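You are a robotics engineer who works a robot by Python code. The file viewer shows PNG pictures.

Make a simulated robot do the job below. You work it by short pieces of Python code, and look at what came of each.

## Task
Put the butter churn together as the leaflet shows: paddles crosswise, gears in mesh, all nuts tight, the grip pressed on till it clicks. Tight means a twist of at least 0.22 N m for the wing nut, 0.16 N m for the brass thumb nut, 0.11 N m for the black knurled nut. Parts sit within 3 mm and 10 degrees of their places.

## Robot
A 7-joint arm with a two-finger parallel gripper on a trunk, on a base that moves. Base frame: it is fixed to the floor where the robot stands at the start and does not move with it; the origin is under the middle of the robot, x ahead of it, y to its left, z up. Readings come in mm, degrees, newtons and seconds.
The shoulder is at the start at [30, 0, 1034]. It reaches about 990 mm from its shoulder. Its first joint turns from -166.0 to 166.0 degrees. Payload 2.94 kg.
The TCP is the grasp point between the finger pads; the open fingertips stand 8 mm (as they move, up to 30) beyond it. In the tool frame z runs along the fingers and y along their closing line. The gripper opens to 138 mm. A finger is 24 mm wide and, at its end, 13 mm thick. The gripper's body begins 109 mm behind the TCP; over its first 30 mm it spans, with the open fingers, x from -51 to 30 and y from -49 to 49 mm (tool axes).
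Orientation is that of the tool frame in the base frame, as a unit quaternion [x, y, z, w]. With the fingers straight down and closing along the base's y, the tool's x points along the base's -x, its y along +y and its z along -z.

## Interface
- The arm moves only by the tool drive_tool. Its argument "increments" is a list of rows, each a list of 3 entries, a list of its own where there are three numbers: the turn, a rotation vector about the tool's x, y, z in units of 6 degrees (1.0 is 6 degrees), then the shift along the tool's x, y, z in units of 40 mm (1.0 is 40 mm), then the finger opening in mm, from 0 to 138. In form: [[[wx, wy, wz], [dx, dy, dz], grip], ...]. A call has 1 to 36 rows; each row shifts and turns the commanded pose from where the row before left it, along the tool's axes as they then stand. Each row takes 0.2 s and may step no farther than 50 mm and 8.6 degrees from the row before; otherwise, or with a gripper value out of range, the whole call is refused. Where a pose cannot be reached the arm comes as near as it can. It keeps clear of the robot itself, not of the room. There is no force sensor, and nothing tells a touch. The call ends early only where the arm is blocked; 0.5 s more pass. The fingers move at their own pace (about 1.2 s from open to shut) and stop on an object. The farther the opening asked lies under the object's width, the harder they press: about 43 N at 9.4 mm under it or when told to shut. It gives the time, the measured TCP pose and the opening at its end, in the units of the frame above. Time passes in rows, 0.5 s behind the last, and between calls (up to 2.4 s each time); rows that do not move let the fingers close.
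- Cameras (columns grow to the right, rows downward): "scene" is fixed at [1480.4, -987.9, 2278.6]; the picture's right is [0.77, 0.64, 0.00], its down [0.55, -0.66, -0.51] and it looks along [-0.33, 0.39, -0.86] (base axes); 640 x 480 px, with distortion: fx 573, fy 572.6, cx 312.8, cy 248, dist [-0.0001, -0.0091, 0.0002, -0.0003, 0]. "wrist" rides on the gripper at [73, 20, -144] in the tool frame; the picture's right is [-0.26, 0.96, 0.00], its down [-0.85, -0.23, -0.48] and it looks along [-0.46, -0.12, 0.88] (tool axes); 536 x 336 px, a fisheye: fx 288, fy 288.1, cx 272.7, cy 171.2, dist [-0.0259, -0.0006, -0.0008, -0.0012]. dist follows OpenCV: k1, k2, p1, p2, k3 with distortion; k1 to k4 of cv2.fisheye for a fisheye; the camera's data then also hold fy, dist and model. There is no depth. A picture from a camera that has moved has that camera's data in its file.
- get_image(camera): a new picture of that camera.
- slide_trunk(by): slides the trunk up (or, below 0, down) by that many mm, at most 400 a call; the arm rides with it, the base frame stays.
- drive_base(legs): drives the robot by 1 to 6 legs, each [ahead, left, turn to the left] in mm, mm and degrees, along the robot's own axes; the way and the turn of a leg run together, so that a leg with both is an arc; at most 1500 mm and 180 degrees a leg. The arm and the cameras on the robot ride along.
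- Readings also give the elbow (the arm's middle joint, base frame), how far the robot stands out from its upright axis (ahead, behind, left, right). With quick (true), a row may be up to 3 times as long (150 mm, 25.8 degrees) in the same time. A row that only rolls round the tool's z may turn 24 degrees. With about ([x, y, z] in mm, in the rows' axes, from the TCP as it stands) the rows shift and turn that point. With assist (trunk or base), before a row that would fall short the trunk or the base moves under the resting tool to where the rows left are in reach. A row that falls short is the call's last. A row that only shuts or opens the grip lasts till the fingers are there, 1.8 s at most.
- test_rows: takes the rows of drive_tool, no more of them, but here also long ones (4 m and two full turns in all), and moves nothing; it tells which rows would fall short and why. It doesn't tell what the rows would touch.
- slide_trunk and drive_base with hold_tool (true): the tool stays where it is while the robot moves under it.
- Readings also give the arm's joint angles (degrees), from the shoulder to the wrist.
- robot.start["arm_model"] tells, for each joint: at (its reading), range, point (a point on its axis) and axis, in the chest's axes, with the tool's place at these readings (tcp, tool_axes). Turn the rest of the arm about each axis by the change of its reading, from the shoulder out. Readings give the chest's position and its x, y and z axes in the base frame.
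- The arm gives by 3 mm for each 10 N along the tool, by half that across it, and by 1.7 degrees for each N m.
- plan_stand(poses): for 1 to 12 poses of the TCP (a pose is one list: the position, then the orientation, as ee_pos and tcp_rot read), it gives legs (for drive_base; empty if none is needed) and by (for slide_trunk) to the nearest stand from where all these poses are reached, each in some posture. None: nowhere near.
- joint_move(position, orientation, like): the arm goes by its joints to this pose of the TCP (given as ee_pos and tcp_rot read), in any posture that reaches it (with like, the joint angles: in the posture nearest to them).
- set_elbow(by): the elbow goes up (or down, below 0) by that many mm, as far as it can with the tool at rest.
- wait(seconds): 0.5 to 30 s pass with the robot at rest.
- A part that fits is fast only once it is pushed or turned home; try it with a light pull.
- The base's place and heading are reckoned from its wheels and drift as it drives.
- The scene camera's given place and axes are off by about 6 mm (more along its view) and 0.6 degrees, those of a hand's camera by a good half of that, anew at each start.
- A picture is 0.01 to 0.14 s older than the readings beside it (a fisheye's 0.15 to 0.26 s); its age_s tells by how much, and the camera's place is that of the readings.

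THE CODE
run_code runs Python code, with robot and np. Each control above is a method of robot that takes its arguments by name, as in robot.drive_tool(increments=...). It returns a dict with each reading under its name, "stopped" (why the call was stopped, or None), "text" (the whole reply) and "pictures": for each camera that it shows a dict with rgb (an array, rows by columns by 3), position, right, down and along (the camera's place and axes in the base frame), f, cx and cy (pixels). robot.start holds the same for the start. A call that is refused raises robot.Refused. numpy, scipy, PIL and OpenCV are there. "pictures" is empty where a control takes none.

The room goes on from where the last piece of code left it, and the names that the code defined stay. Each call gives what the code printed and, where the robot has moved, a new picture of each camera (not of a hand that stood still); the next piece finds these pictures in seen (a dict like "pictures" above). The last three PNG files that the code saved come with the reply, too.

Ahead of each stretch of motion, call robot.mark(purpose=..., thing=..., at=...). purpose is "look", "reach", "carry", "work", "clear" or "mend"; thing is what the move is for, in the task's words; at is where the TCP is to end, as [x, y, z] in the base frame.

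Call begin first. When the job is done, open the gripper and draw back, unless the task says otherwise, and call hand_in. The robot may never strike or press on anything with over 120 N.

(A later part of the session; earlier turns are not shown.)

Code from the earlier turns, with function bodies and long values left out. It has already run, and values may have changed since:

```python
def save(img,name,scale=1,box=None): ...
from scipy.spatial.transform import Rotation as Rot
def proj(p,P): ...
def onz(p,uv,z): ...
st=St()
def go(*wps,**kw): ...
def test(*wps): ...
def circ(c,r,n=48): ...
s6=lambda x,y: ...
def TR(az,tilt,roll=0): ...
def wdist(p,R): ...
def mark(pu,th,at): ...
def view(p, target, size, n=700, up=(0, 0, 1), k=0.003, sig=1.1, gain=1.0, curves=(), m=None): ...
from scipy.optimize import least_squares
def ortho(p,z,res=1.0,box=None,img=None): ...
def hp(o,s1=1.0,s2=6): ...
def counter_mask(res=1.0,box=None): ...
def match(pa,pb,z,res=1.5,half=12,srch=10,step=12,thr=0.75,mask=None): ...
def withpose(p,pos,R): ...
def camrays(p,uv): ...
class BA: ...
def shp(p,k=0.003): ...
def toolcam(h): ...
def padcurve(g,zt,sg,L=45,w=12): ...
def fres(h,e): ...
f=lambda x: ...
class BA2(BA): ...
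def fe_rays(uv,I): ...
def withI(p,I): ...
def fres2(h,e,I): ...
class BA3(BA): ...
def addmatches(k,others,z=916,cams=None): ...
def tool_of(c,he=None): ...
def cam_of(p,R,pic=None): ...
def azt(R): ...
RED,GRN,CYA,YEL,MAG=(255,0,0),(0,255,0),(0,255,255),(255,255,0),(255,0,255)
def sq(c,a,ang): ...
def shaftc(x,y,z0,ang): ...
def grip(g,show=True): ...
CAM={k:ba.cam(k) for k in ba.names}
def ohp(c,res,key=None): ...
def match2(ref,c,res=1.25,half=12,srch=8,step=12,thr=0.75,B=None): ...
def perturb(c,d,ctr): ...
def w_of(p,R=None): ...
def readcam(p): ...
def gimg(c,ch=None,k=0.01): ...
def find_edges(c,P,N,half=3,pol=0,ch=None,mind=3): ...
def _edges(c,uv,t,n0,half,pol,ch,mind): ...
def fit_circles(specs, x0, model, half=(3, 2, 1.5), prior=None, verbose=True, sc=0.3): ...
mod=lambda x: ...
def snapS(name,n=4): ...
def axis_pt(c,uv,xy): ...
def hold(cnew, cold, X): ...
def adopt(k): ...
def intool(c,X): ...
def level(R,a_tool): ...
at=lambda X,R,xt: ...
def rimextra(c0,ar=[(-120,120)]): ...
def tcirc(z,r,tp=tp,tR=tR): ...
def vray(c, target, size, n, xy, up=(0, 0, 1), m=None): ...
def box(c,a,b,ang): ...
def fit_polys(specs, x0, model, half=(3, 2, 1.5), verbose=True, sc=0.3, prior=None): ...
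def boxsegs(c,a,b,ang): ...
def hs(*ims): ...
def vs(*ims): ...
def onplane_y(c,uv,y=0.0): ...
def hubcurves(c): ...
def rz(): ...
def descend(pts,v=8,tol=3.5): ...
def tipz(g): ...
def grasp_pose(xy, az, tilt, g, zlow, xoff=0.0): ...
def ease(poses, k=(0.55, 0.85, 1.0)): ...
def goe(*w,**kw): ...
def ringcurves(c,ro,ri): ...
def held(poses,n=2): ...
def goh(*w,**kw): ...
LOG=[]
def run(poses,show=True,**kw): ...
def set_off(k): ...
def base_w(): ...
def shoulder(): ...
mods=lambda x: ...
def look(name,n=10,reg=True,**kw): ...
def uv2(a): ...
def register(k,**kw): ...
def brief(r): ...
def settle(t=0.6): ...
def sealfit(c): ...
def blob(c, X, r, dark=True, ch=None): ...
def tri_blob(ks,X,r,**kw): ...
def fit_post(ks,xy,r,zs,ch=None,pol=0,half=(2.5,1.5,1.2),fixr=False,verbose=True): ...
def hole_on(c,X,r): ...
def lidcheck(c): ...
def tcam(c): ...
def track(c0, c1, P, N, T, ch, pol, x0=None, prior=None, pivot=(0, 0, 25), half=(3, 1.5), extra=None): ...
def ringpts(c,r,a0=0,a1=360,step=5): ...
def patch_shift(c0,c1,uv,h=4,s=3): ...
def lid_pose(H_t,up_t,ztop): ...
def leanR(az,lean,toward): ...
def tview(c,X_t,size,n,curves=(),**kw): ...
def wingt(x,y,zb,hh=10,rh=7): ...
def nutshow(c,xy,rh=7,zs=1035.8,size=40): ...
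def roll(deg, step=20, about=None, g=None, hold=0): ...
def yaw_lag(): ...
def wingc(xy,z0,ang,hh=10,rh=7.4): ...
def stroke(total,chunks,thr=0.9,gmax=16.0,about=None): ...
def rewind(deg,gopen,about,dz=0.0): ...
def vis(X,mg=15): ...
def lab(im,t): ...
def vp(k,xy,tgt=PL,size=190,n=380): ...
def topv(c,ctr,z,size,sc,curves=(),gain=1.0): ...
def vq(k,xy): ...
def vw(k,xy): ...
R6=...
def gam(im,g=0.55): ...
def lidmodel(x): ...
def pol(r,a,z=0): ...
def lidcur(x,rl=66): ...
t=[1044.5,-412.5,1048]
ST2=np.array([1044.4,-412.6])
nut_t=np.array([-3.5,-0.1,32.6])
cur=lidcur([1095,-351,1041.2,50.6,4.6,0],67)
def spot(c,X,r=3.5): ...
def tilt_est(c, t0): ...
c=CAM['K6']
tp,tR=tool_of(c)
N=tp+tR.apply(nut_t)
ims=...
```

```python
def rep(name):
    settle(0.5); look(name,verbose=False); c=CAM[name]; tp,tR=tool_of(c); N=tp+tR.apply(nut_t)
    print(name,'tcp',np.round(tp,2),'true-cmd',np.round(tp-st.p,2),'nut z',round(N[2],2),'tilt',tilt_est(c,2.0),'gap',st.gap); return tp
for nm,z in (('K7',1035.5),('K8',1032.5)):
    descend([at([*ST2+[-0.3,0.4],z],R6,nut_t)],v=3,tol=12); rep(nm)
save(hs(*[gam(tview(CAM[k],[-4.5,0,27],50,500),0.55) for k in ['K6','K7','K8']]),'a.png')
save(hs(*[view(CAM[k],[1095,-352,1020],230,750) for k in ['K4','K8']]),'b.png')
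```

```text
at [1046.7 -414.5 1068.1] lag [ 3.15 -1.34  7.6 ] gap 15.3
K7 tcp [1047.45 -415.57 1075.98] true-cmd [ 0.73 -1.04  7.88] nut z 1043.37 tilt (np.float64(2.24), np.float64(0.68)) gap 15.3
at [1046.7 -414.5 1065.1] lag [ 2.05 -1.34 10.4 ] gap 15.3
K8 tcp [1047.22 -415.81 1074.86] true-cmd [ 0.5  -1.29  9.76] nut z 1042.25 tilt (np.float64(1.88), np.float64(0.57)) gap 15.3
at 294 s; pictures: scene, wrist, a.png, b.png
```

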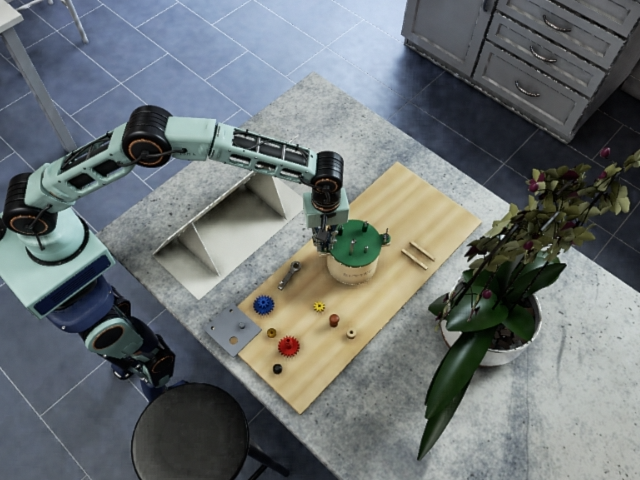

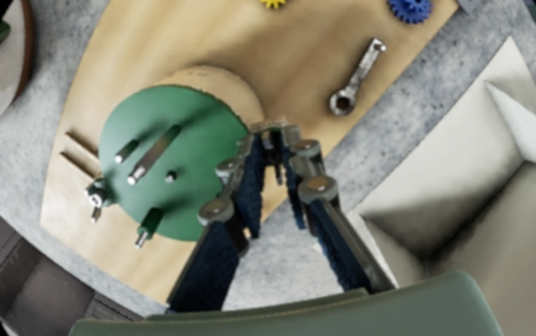

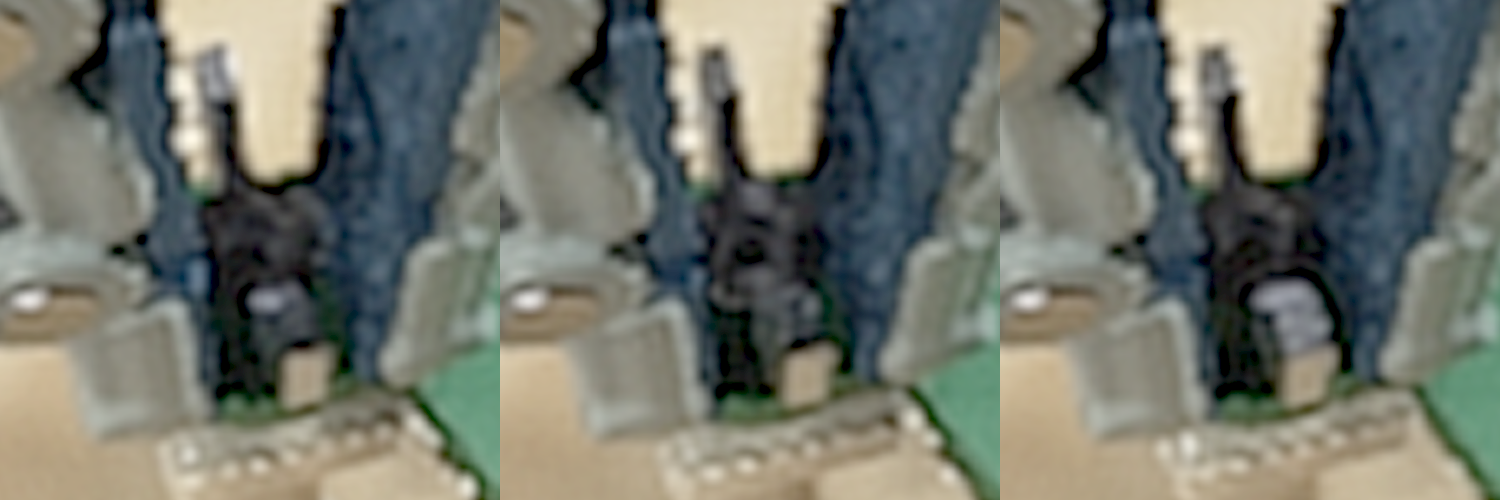

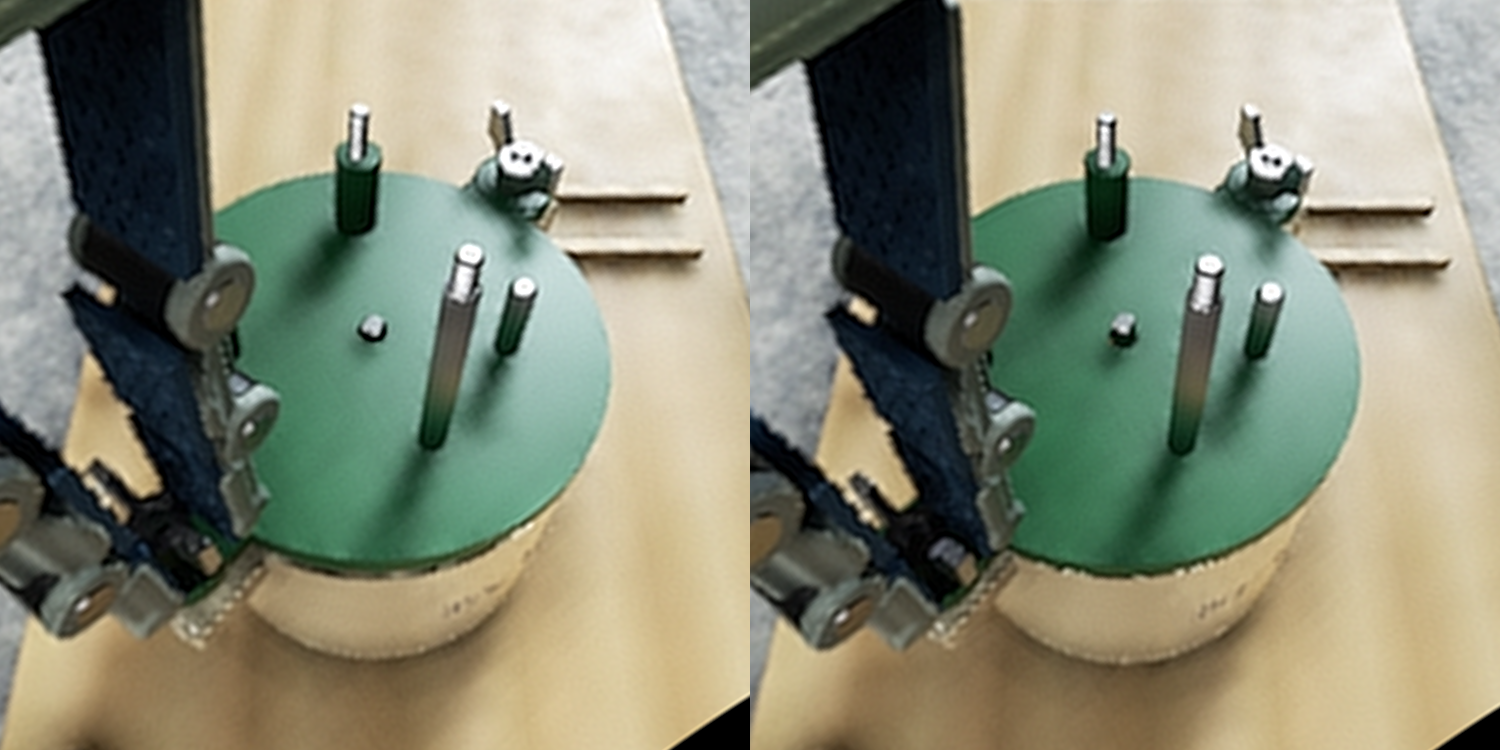

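```python
descend([at([*ST2+[-0.3,0.4],1029.3],R6,nut_t)],v=3.3,tol=14); rep('K9')
print('lag0',yaw_lag())
ab=[nut_t[0],0,0]
d,stop=stroke(40,[40],thr=0.9,gmax=17,about=ab); rep('K10')
save(hs(*[gam(tview(CAM[k],[-4.5,0,27],50,500),0.55) for k in ['K8','K9','K10']]),'a.png')
save(hs(*[view(CAM[k],[1095,-352,1020],230,750,curves=lidcur([1094.7,-351.3,1037.8,50.6,1.7,0],67)) for k in ['K9','K10']]),'b.png')
```

```text
at [1046.7 -414.5 1061.9] lag [ 2.35 -2.24 10.2 ] gap 14.7
K9 tcp [1047.07 -416.07 1072.8 ] true-cmd [ 0.35 -1.55 10.9 ] nut z 1040.19 tilt (np.float64(1.46), np.float64(0.3)) gap 14.7
lag0 (np.float64(0.2428921194999936), np.float64(0.14937624057924515))
 turned 40 lag [0.6  0.52] gap 14.5 z 1070.5 j7 -66.7
K10 tcp [1045.21 -416.8  1070.18] true-cmd [ 0.56 -1.07  8.29] nut z 1037.58 tilt (np.float64(2.94), np.float64(3.78)) gap 14.5
at 297 s; pictures: scene, wrist, a.png, b.png
```

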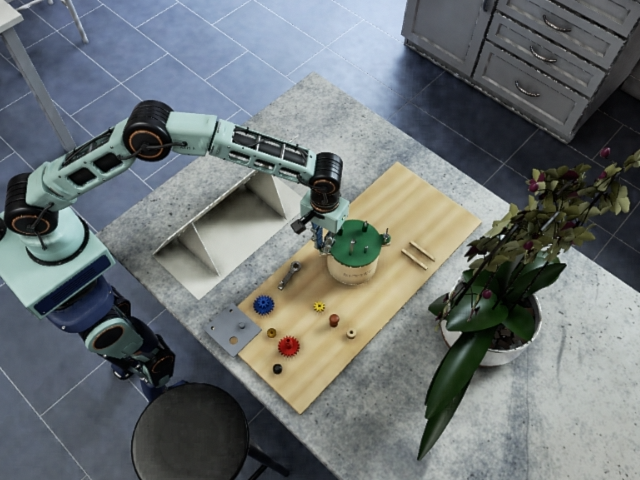

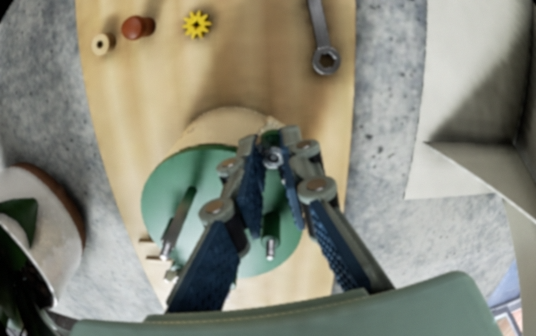

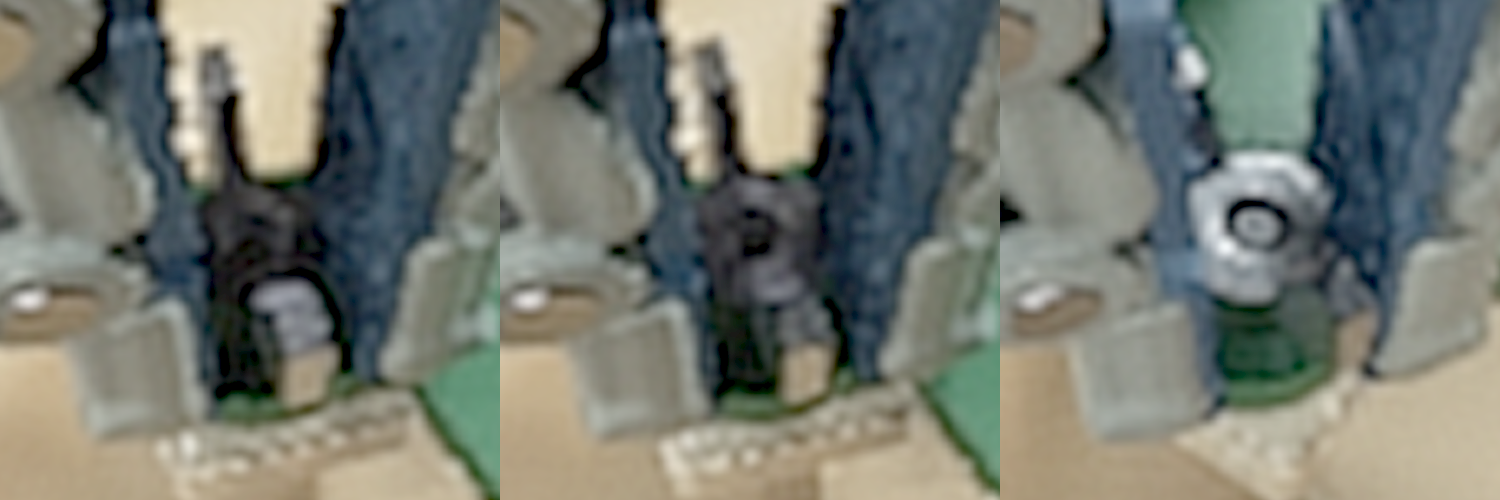

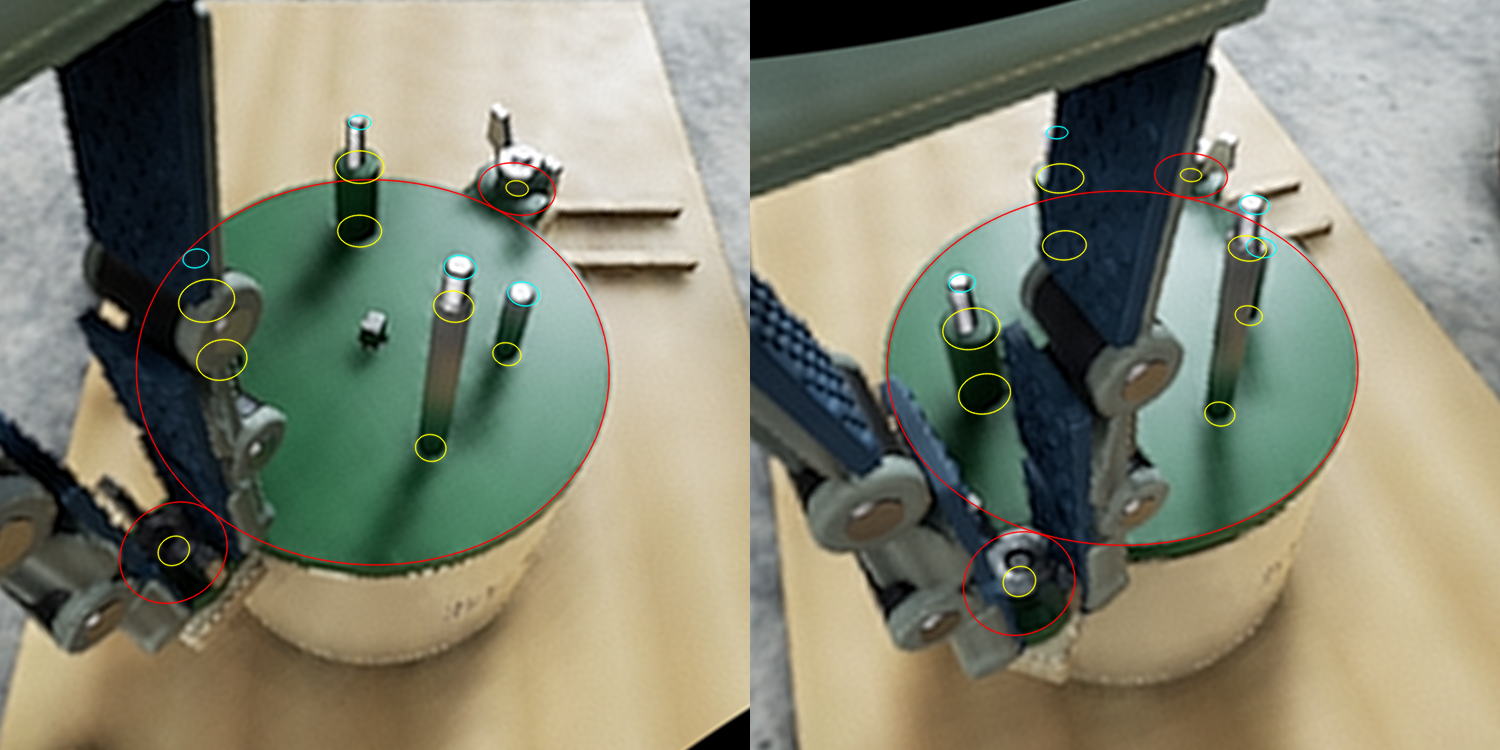

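```python
def lidshow(ks,x=[1094.7,-351.3,1037.8,50.6,1.7,0],n=750,size=230): return hs(*[lab(view(CAM[k],[x[0],x[1],1030],size,n,curves=lidcur(x,67)),k) for k in ks])
d,stop=stroke(70,[30,40],thr=1.0,gmax=17,about=ab); rep('K11')
save(hs(*[gam(tview(CAM[k],[-4.5,0,27],50,500),0.55) for k in ['K10','K11']]),'a.png')
snapS('S14'); save(lidshow(['K11','S14']),'b.png')
```

```text
turned 30 lag [0.6  0.59] gap 14.5 z 1069.2 j7 -38.8
 turned 70 lag [0.69 0.52] gap 14.5 z 1069.6 j7 -2.4
K11 tcp [1042.11 -414.72 1069.37] true-cmd [ 1.11 -0.66  7.49] nut z 1036.79 tilt (np.float64(0.92), np.float64(4.68)) gap 14.5
at 299 s; pictures: scene, wrist, a.png, b.png
```

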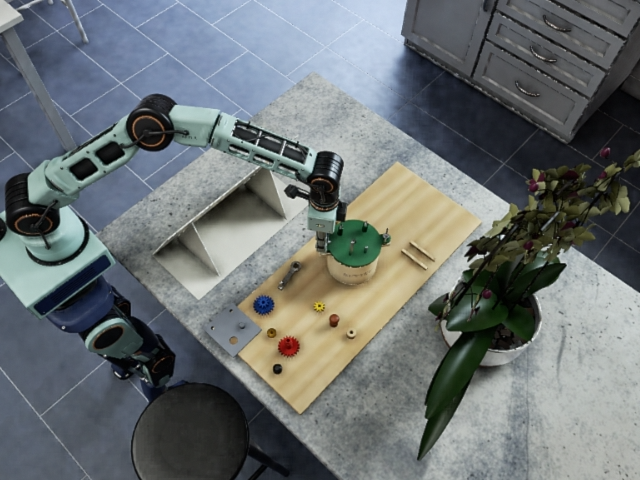

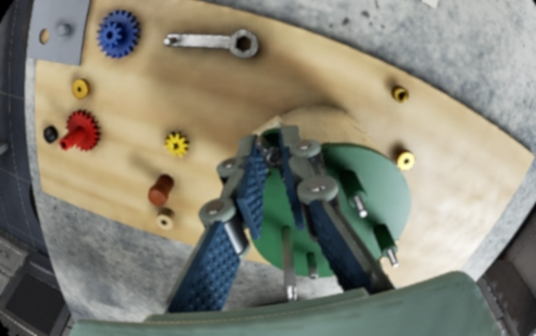

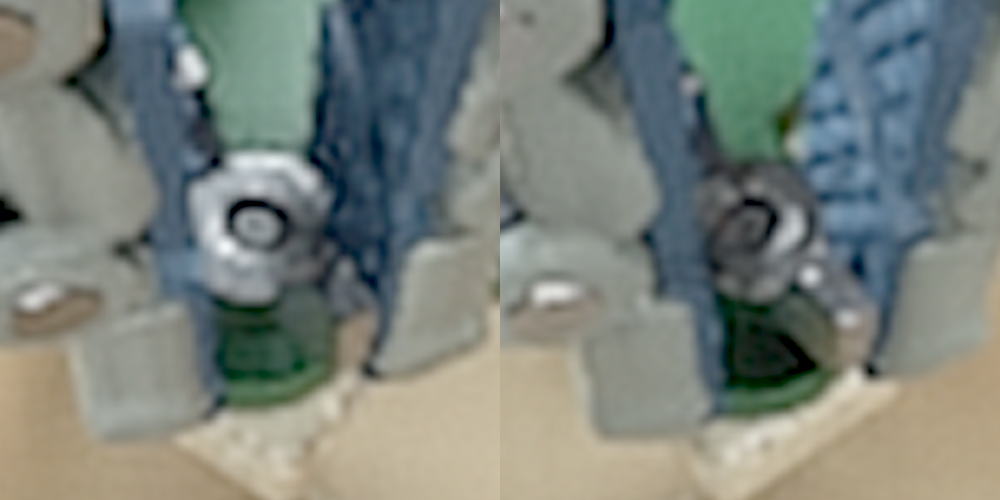

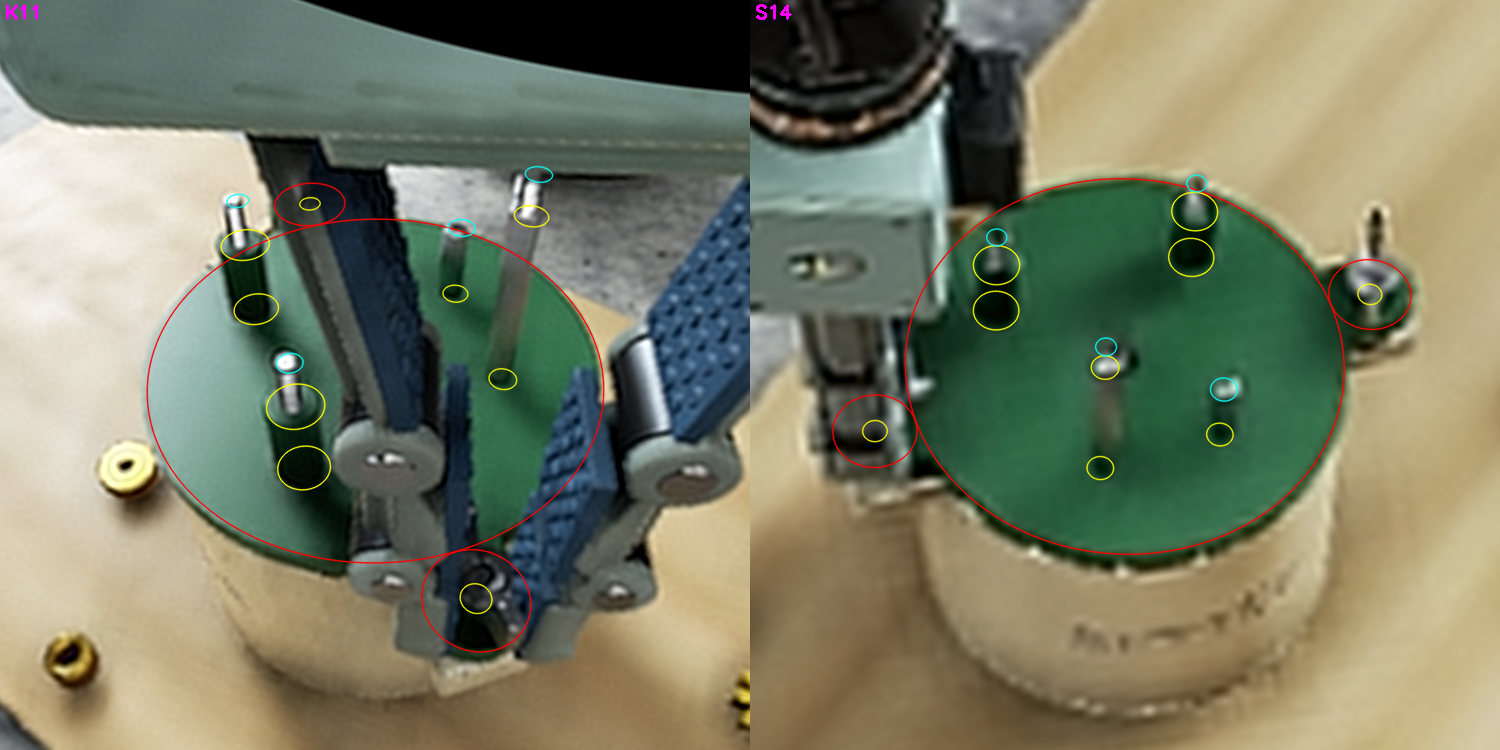

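```python
d,stop=stroke(165,[80,85],thr=1.0,gmax=17,about=ab); rep('K12')
z0=st.p[2]; zt=tool_of(CAM['K12'])[0][2]
go(dict(p=st.p+[0,0,zt-z0-2.0],v=3),show=False); rep('K13'); print(yaw_lag())
save(hs(*[gam(tview(CAM[k],[-4.5,0,27],50,500),0.55) for k in ['K11','K12','K13']]),'a.png')
save(lidshow(['K12','K13']),'b.png')
```

```text
turned 80 lag [0.36 0.38] gap 14.5 z 1069.8 j7 72.4
 turned 165 lag [0.47 0.46] gap 14.5 z 1069.5 j7 153.1
K12 tcp [1047.38 -411.38 1069.11] true-cmd [ 0.89 -1.58  7.22] nut z 1036.49 tilt (np.float64(3.68), np.float64(3.96)) gap 14.5
K13 tcp [1047.42 -411.37 1069.15] true-cmd [ 0.94 -1.56  2.04] nut z 1036.53 tilt (np.float64(3.38), np.float64(3.43)) gap 14.5
(np.float64(0.19139667918494604), np.float64(0.09703543295517067))
at 303 s; pictures: scene, wrist, a.png, b.png
```

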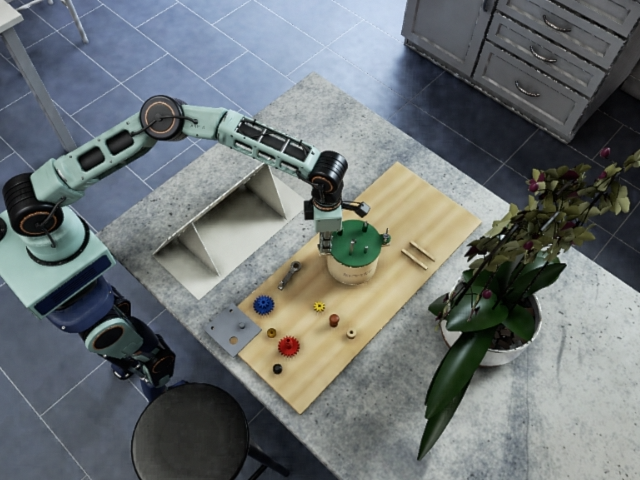

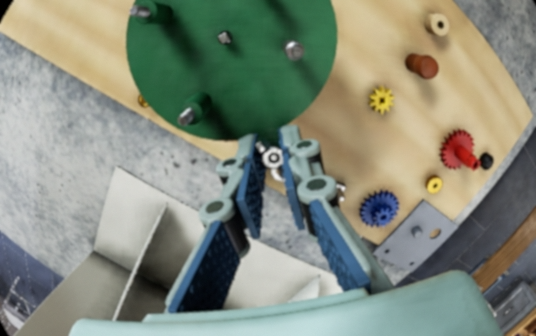

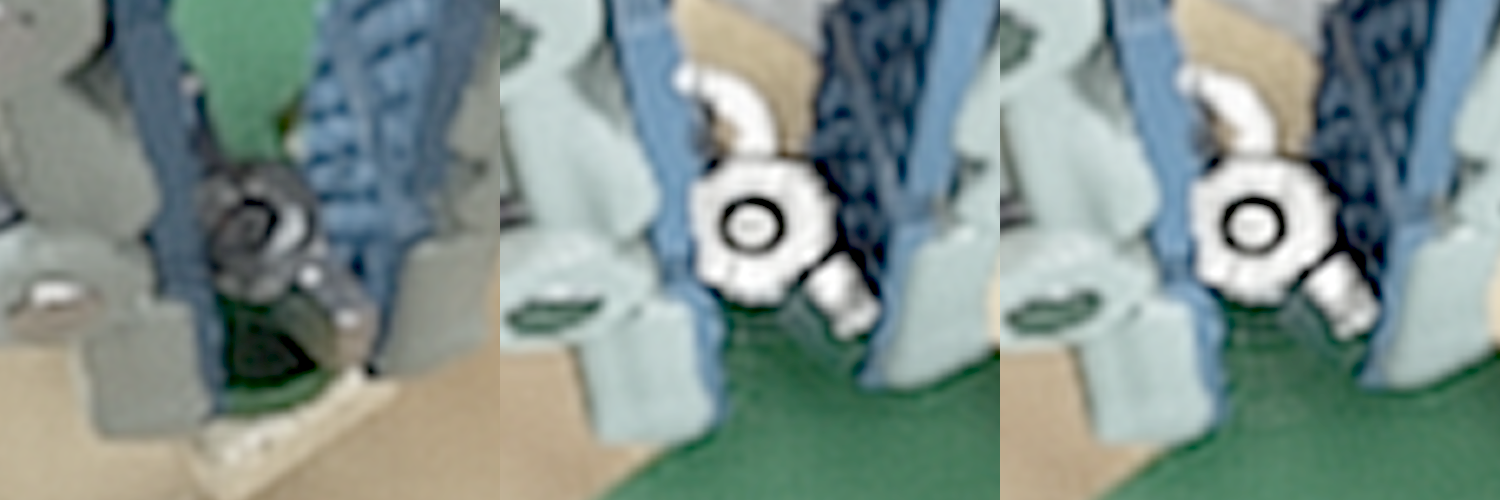

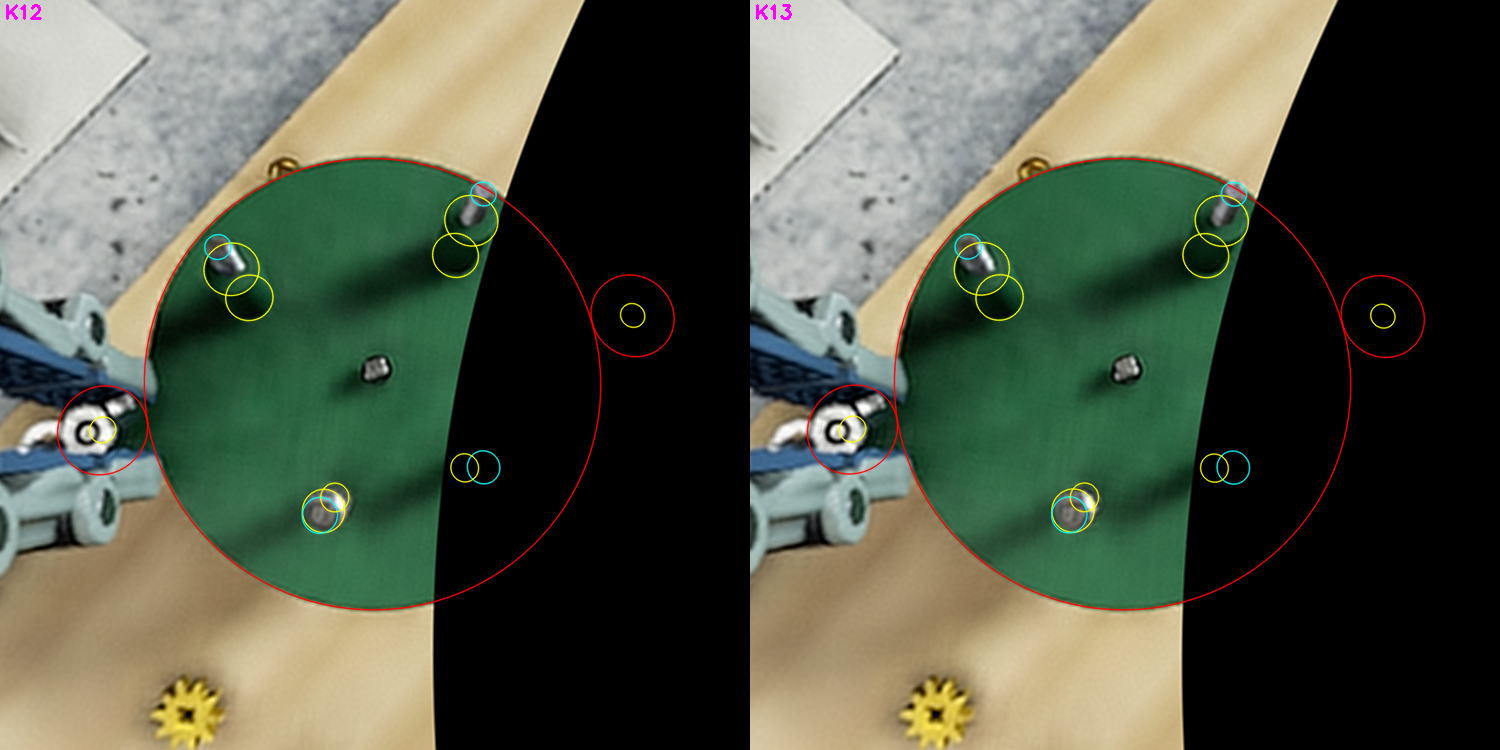

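```python
c=CAM['K13']
uv=vray(tcam(c),[-4.5,0,27],50,500,(252,227),up=(0,0,-1)); X=onz(c,uv,1049.5); print('stud',X,intool(c,X))
nut_t=intool(c,X); nut_t[2]=0
adopt('K13'); R7=st.R; R8=Rot.from_euler('z',17,degrees=True)*R7
S_end=np.array([1046,-490,st.p[2]+1.2])
w=[dict(p=st.p+[0,-3,1.2],v=3),dict(p=at(S_end+[0,68,0],R7,nut_t),v=7),dict(p=at(S_end+[0,5,0],R8,nut_t),R=R8,v=11),dict(p=at(S_end,R8,nut_t),v=5)]
# the commanded pose is 2 mm under the true one: shift it up to neutral first
st.p=st.p-[0.9,-1.5,2.04]
if test(*w):
    mark('work','butter churn pot',at(S_end,R8,nut_t)); go(*w); settle(0.5); look('K14'); c=CAM['K14']; print(tool_of(c)[0],azt(tool_of(c)[1]),st.gap)
    snapS('S15'); save(lidshow(['K14','S15'],[1077,-416,1037.8,67,1.5,0],size=280),'a.png')
```

```text
stud [1045.24 -413.88 1049.5 ] [-3.42  0.03 19.63]
every row is in reach
t 305.0 pos [1050.8 -483.9 1068.2] err [ 3.2  3.1 -2.2] rot err [0.61 0.03 0.28] gap 14.5 J [18.5, 55.9, -57.3, 75.0, 47.3, 72.8, 126.6] stop None
K14 n 641 med px 0.12 tool [1048.93 -482.64 1069.23] [-117.7    -0.72    0.22] d [-0.16  0.08 -0.13 -1.23  0.41  0.04] sd [0.03 0.03 0.01 0.16 0.15 0.06] vs cmd 
   true - cmd [ 1.37  4.32 -1.13] [0.54 0.07 0.05]
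[1048.93 -482.64 1069.23] [-117.7    -0.72    0.22] 14.5
at 306 s; pictures: scene, wrist, a.png
```

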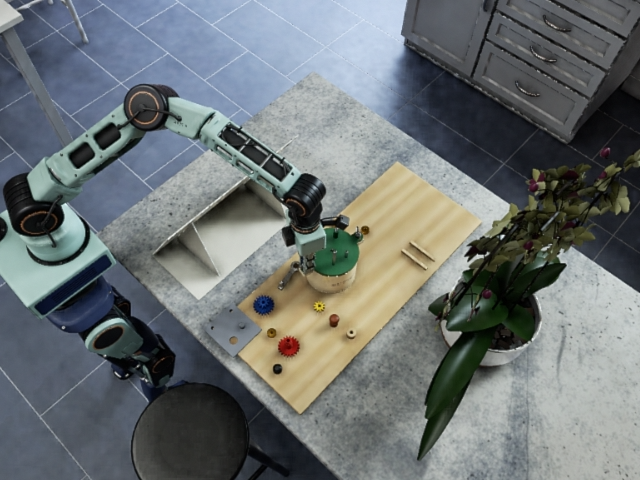

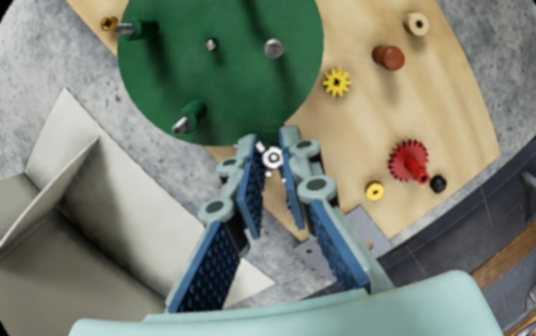

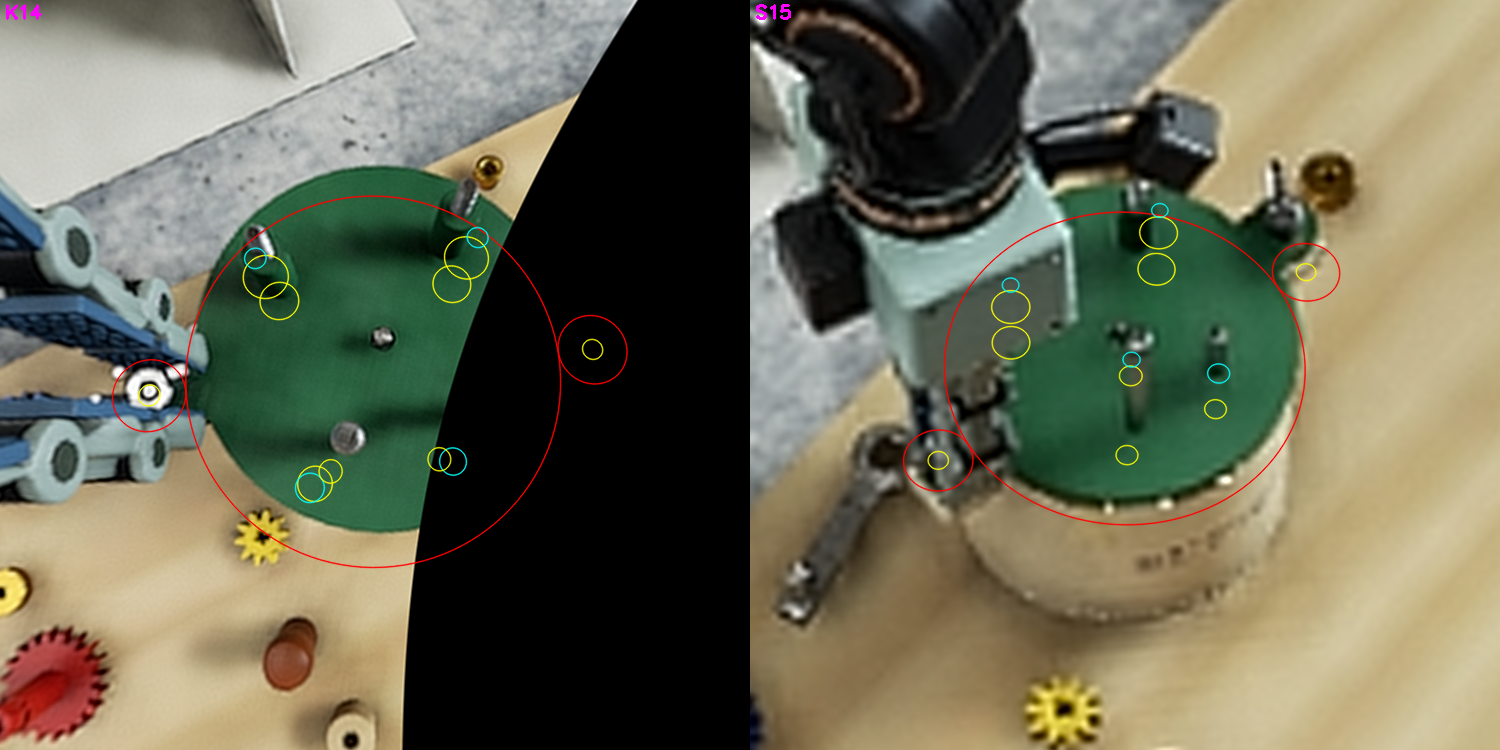

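```python
def vq2(k,xy): return vp(k,xy,[1077,-416,1030],280,750)
def fitlid(obs,x0,pri=(50,50,1.0,50,2,2),verbose=True):
    def f(x):
        T=lidmodel(x); return np.concatenate([proj(c,T(P))[0]-uv for (c,uv),P in obs]+[(x-np.array(x0))/np.array(pri)*0.3])
    r=least_squares(f,x0,loss='soft_l1',f_scale=0.5)
    if verbose: print(np.round(r.x,2),np.round(np.linalg.norm(r.fun[:-6].reshape(-1,2),axis=1),2))
    return r.x
LP=dict(A=pol(43.4,43,41.5),B=pol(43.4,137,41.5),short=pol(38.2,-60,26.5),tall=pol(38.2,-120,70),tallb=pol(38.2,-120,0),shortb=pol(38.2,-60,0),ctr=[0,0,0],n1=[79.8,0,10],n2=[-79.8,0,10])
obs=[(vq2('K14',(468,190)),LP['A']),(vq2('K14',(258,235)),LP['B']),(vq2('K14',(347,438)),LP['tall']),(vq2('K14',(383,338)),LP['ctr']),(vq2('K14',(150,390)),LP['n2']),
(vq2('S15',(1218-750,335)),LP['short']),(vq2('S15',(1141-750,336)),LP['tall']),(vq2('S15',(1136-750,425)),LP['tallb']),(vq2('S15',(1283-750,209)),LP['n1'])]
LX=fitlid(obs,[1069,-408,1037.8,74,1.5,0],pri=(50,50,5,50,10,10))
im=lidshow(['K14','S15'],LX,size=280); save(im,'a.png')
cur=[(circ([LX[0],LX[1],926.8],66,100),GRN)]
save(hs(view(CAM['S15'],[LX[0],LX[1],970],250,700,curves=cur),view(CAM['S14'],[1094.7,-351.3,970],250,700,curves=[(circ([1094.7,-351.3,926.8],66,100),GRN)])),'b.png')
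print(st.last['text'])
```

```text
[1068.06 -407.81 1036.67   74.65    1.68    0.12] [0.76 1.28 0.21 1.16 1.25 0.16 1.01 0.42 0.56]
clock: 305.5
ee_pos: [1044.8, -487.6, 1068.2]
tcp_rot: [0.855, 0.519, 0.006, -0.003]
finger_gap: 14.5
joint angles: [18.5, 56.0, -57.3, 74.9, 47.3, 72.8, 126.7]
elbow: [707.8, -573.0, 1419.0]
trunk travel left (down, up): [-453.0, 1.0]
robot x, y, heading: [560.8, -872.3, 85.9]
stands out: [501.0, 283.0, 283.0, 522.0]
chest position: [561.8, -875.0, 1233.4]
chest axes: [[0.0696, 0.9976, -0.0006], [-0.9976, 0.0696, -0.0001], [-0.0001, 0.0006, 1.0]]
at 306 s; pictures: a.png, b.png
```

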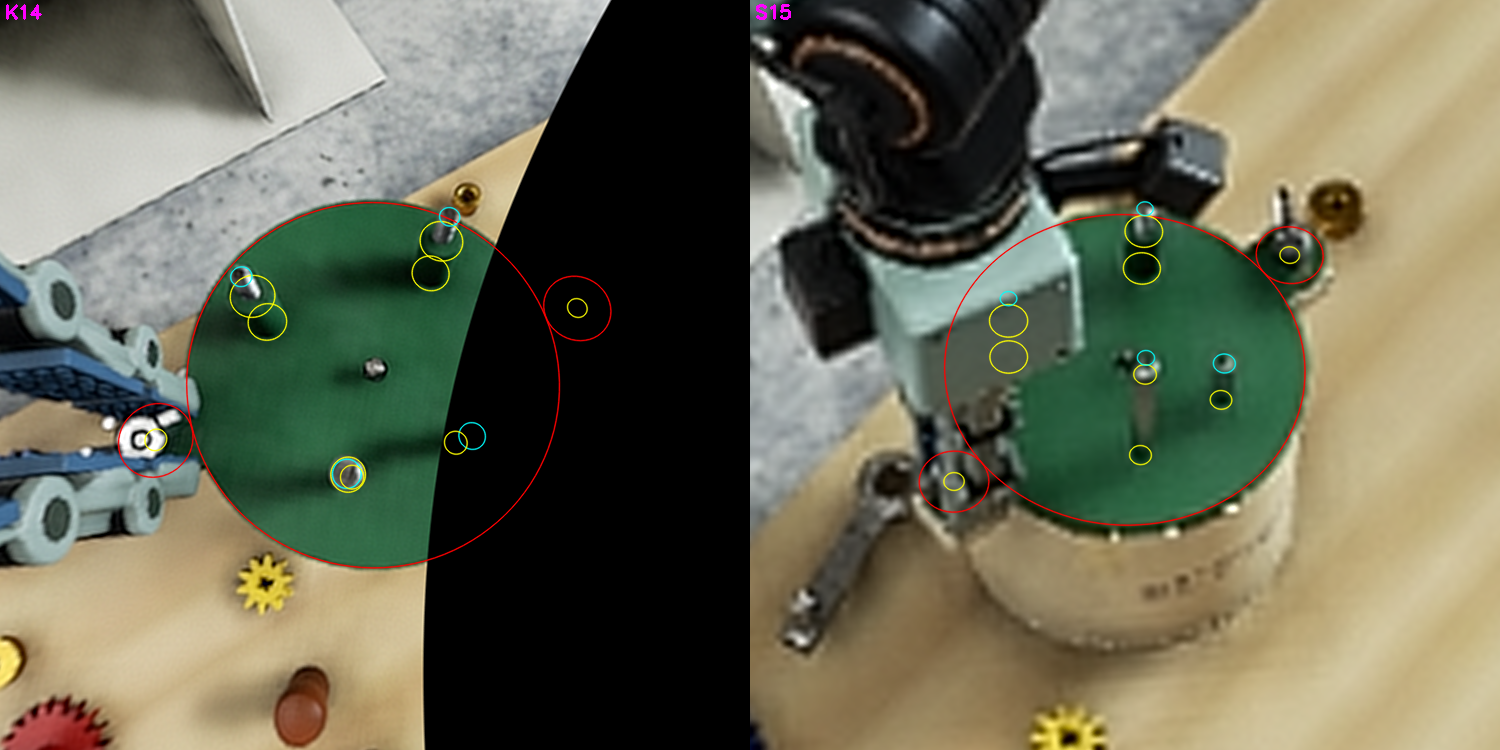

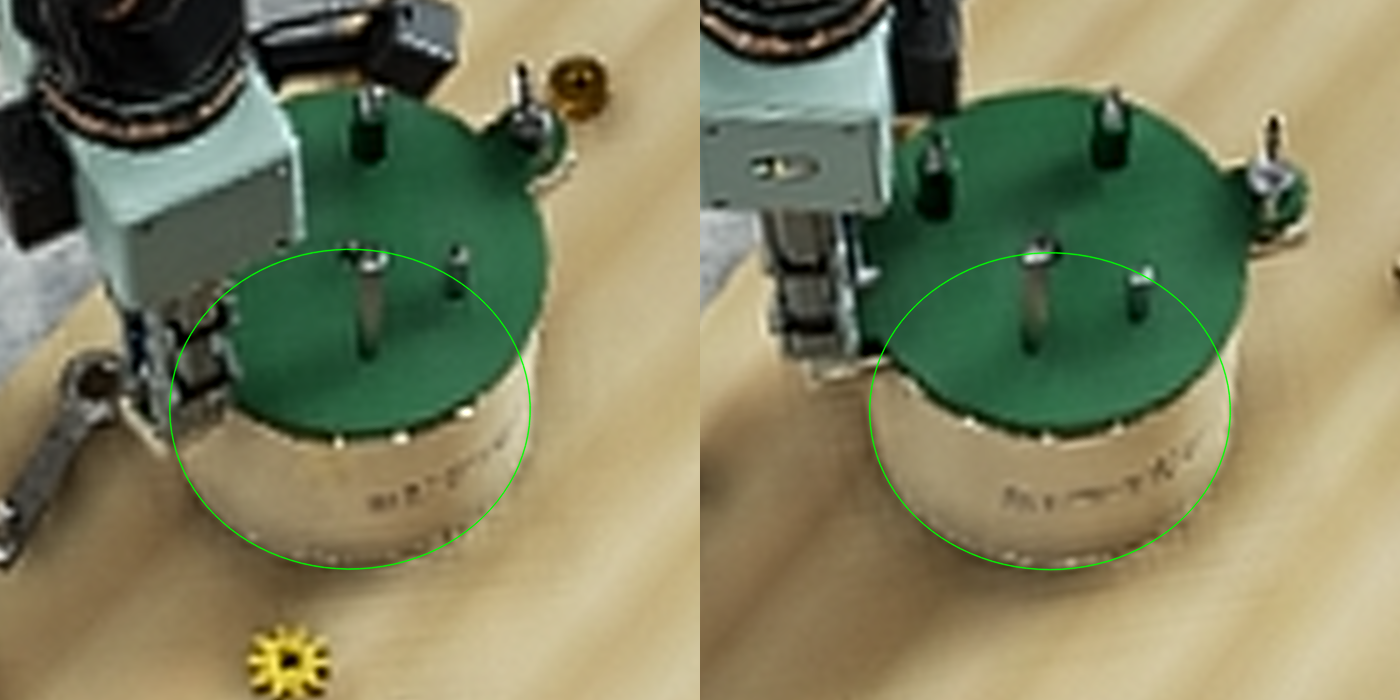

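```python
ST2=np.array([1047.2,-485.3])
mark('work','wing nut',[*ST2,1068])
roll(27,24,about=[nut_t[0],0,0]); print(st.last['joint angles'],yaw_lag())
look('K15',verbose=False) if False else None
tp0=tool_of(CAM['K14'])[0]; d=tp0-CAM['K14']['cmd'][0]; st.p=st.p+d; st.R=TR(azt(st.R)[0]+0.3,0)
Ra=st.R
run([(st.p+[0,0,0.5],Ra,43),(np.r_[ST2,1071.7],Ra,43)],False)
rows=[[[0,0,-4.0],[0,0,0],43.]]*15; t=robot.test_rows(increments=rows)['text']; print(t)
if 'every row' in t:
    roll(-360,24); settle(0.5); look('K15'); c=CAM['K15']; print(tool_of(c)[0],azt(tool_of(c)[1]),st.last['joint angles'])
    save(hs(gam(view(c,[*ST2,1045],60,600,curves=wingc(ST2,1040,azt(Ra)[0]+25)),0.7),lidshow(['K15'],LX,n=600)),'a.png')
```

```text
[16.8, 58.8, -62.4, 74.9, 52.0, 75.1, 150.9] (np.float64(0.7655371982970052), np.float64(0.7120692460525062))
Traceback (most recent call last):
  File "code131", line 5, in <module>
    tp0=tool_of(CAM['K14'])[0]; d=tp0-CAM['K14']['cmd'][0]; st.p=st.p+d; st.R=TR(azt(st.R)[0]+0.3,0)
                                      ~~~~~~~~~~^^^^^^^
KeyError: 'cmd'
at 306 s; pictures: scene, wrist
```

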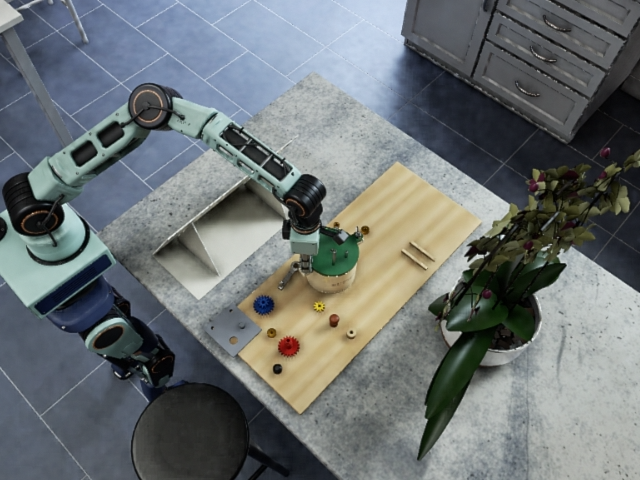

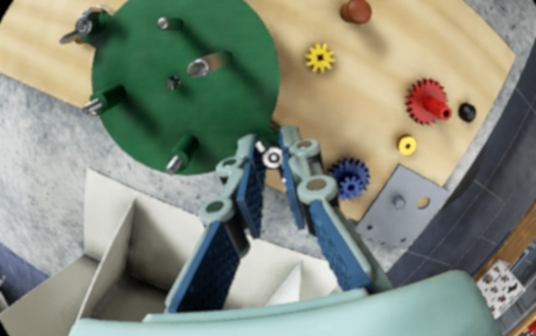

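```python
look('K15'); c=CAM['K15']; print(tool_of(c)[0],azt(tool_of(c)[1]))
save(lidshow(['K15'],LX,n=900),'a.png')
X=onz(c,vray(tcam(c),[-4.5,0,27],50,500,(252,227),up=(0,0,-1)),1049.5); print(X)
```

```text
K15 n 893 med px 0.14 tool [1050.14 -483.89 1069.1 ] [-142.7    -0.7    -0.01] d [-0.16 -0.06  1.28 -1.18  0.75 -0.21] sd [0.04 0.03 0.01 0.13 0.24 0.14] vs cmd 
   true - cmd [ 1.38  4.12 -1.27] [0.42 0.04 2.05]
[1050.14 -483.89 1069.1 ] [-142.7    -0.7    -0.01]
[1047.66 -485.83 1049.5 ]
at 306 s; pictures: a.png
```

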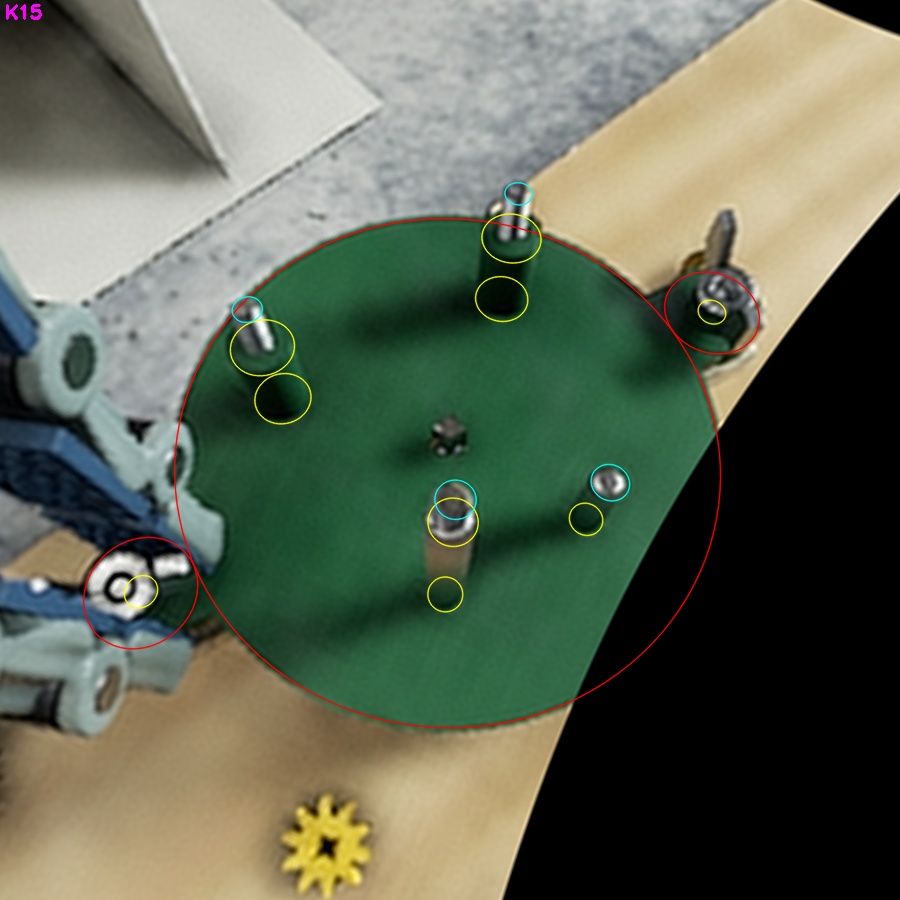

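```python
ST2=np.array([1047.4,-485.5])
st.p=st.p+[1.37,4.2,-1.2]; st.R=Rot.from_rotvec([0.5,0.06,0.05],degrees=True)*st.R
Ra=TR(azt(st.R)[0],0); print(azt(st.R))
run([(st.p+[0,0,0.7],Ra,43),(np.r_[ST2,1071.7],Ra,43)],False)
rows=[[[0,0,-4.0],[0,0,0],43.]]*15; t=robot.test_rows(increments=rows)['text']; print(t)
if 'every row' in t:
    roll(-360,24); settle(0.5); look('K16'); c=CAM['K16']; print(tool_of(c)[0],azt(tool_of(c)[1]),st.last['joint angles'],yaw_lag())
    save(hs(gam(view(c,[*ST2,1045],60,600,curves=wingc(ST2,1040,azt(Ra)[0]+25)),0.7),lidshow(['K16'],LX,n=600)),'a.png')
```

```text
[-144.69   -0.72   -0.09]
every row is in reach
K16 n 906 med px 0.13 tool [1047.09 -489.56 1073.12] [-144.74    0.38    0.4 ] d [-0.19  0.09 -0.08 -0.13  1.    0.96] sd [0.04 0.03 0.02 0.16 0.25 0.2 ] vs cmd 
   true - cmd [-0.31 -4.06  1.42] [-0.55  0.08 -0.06]
[1047.09 -489.56 1073.12] [-144.74    0.38    0.4 ] [57.8, 43.2, 13.6, 74.8, -10.7, 63.5, -172.3] (np.float64(0.020302495703643883), np.float64(0.08115079993006762))
at 311 s; pictures: scene, wrist, a.png
```

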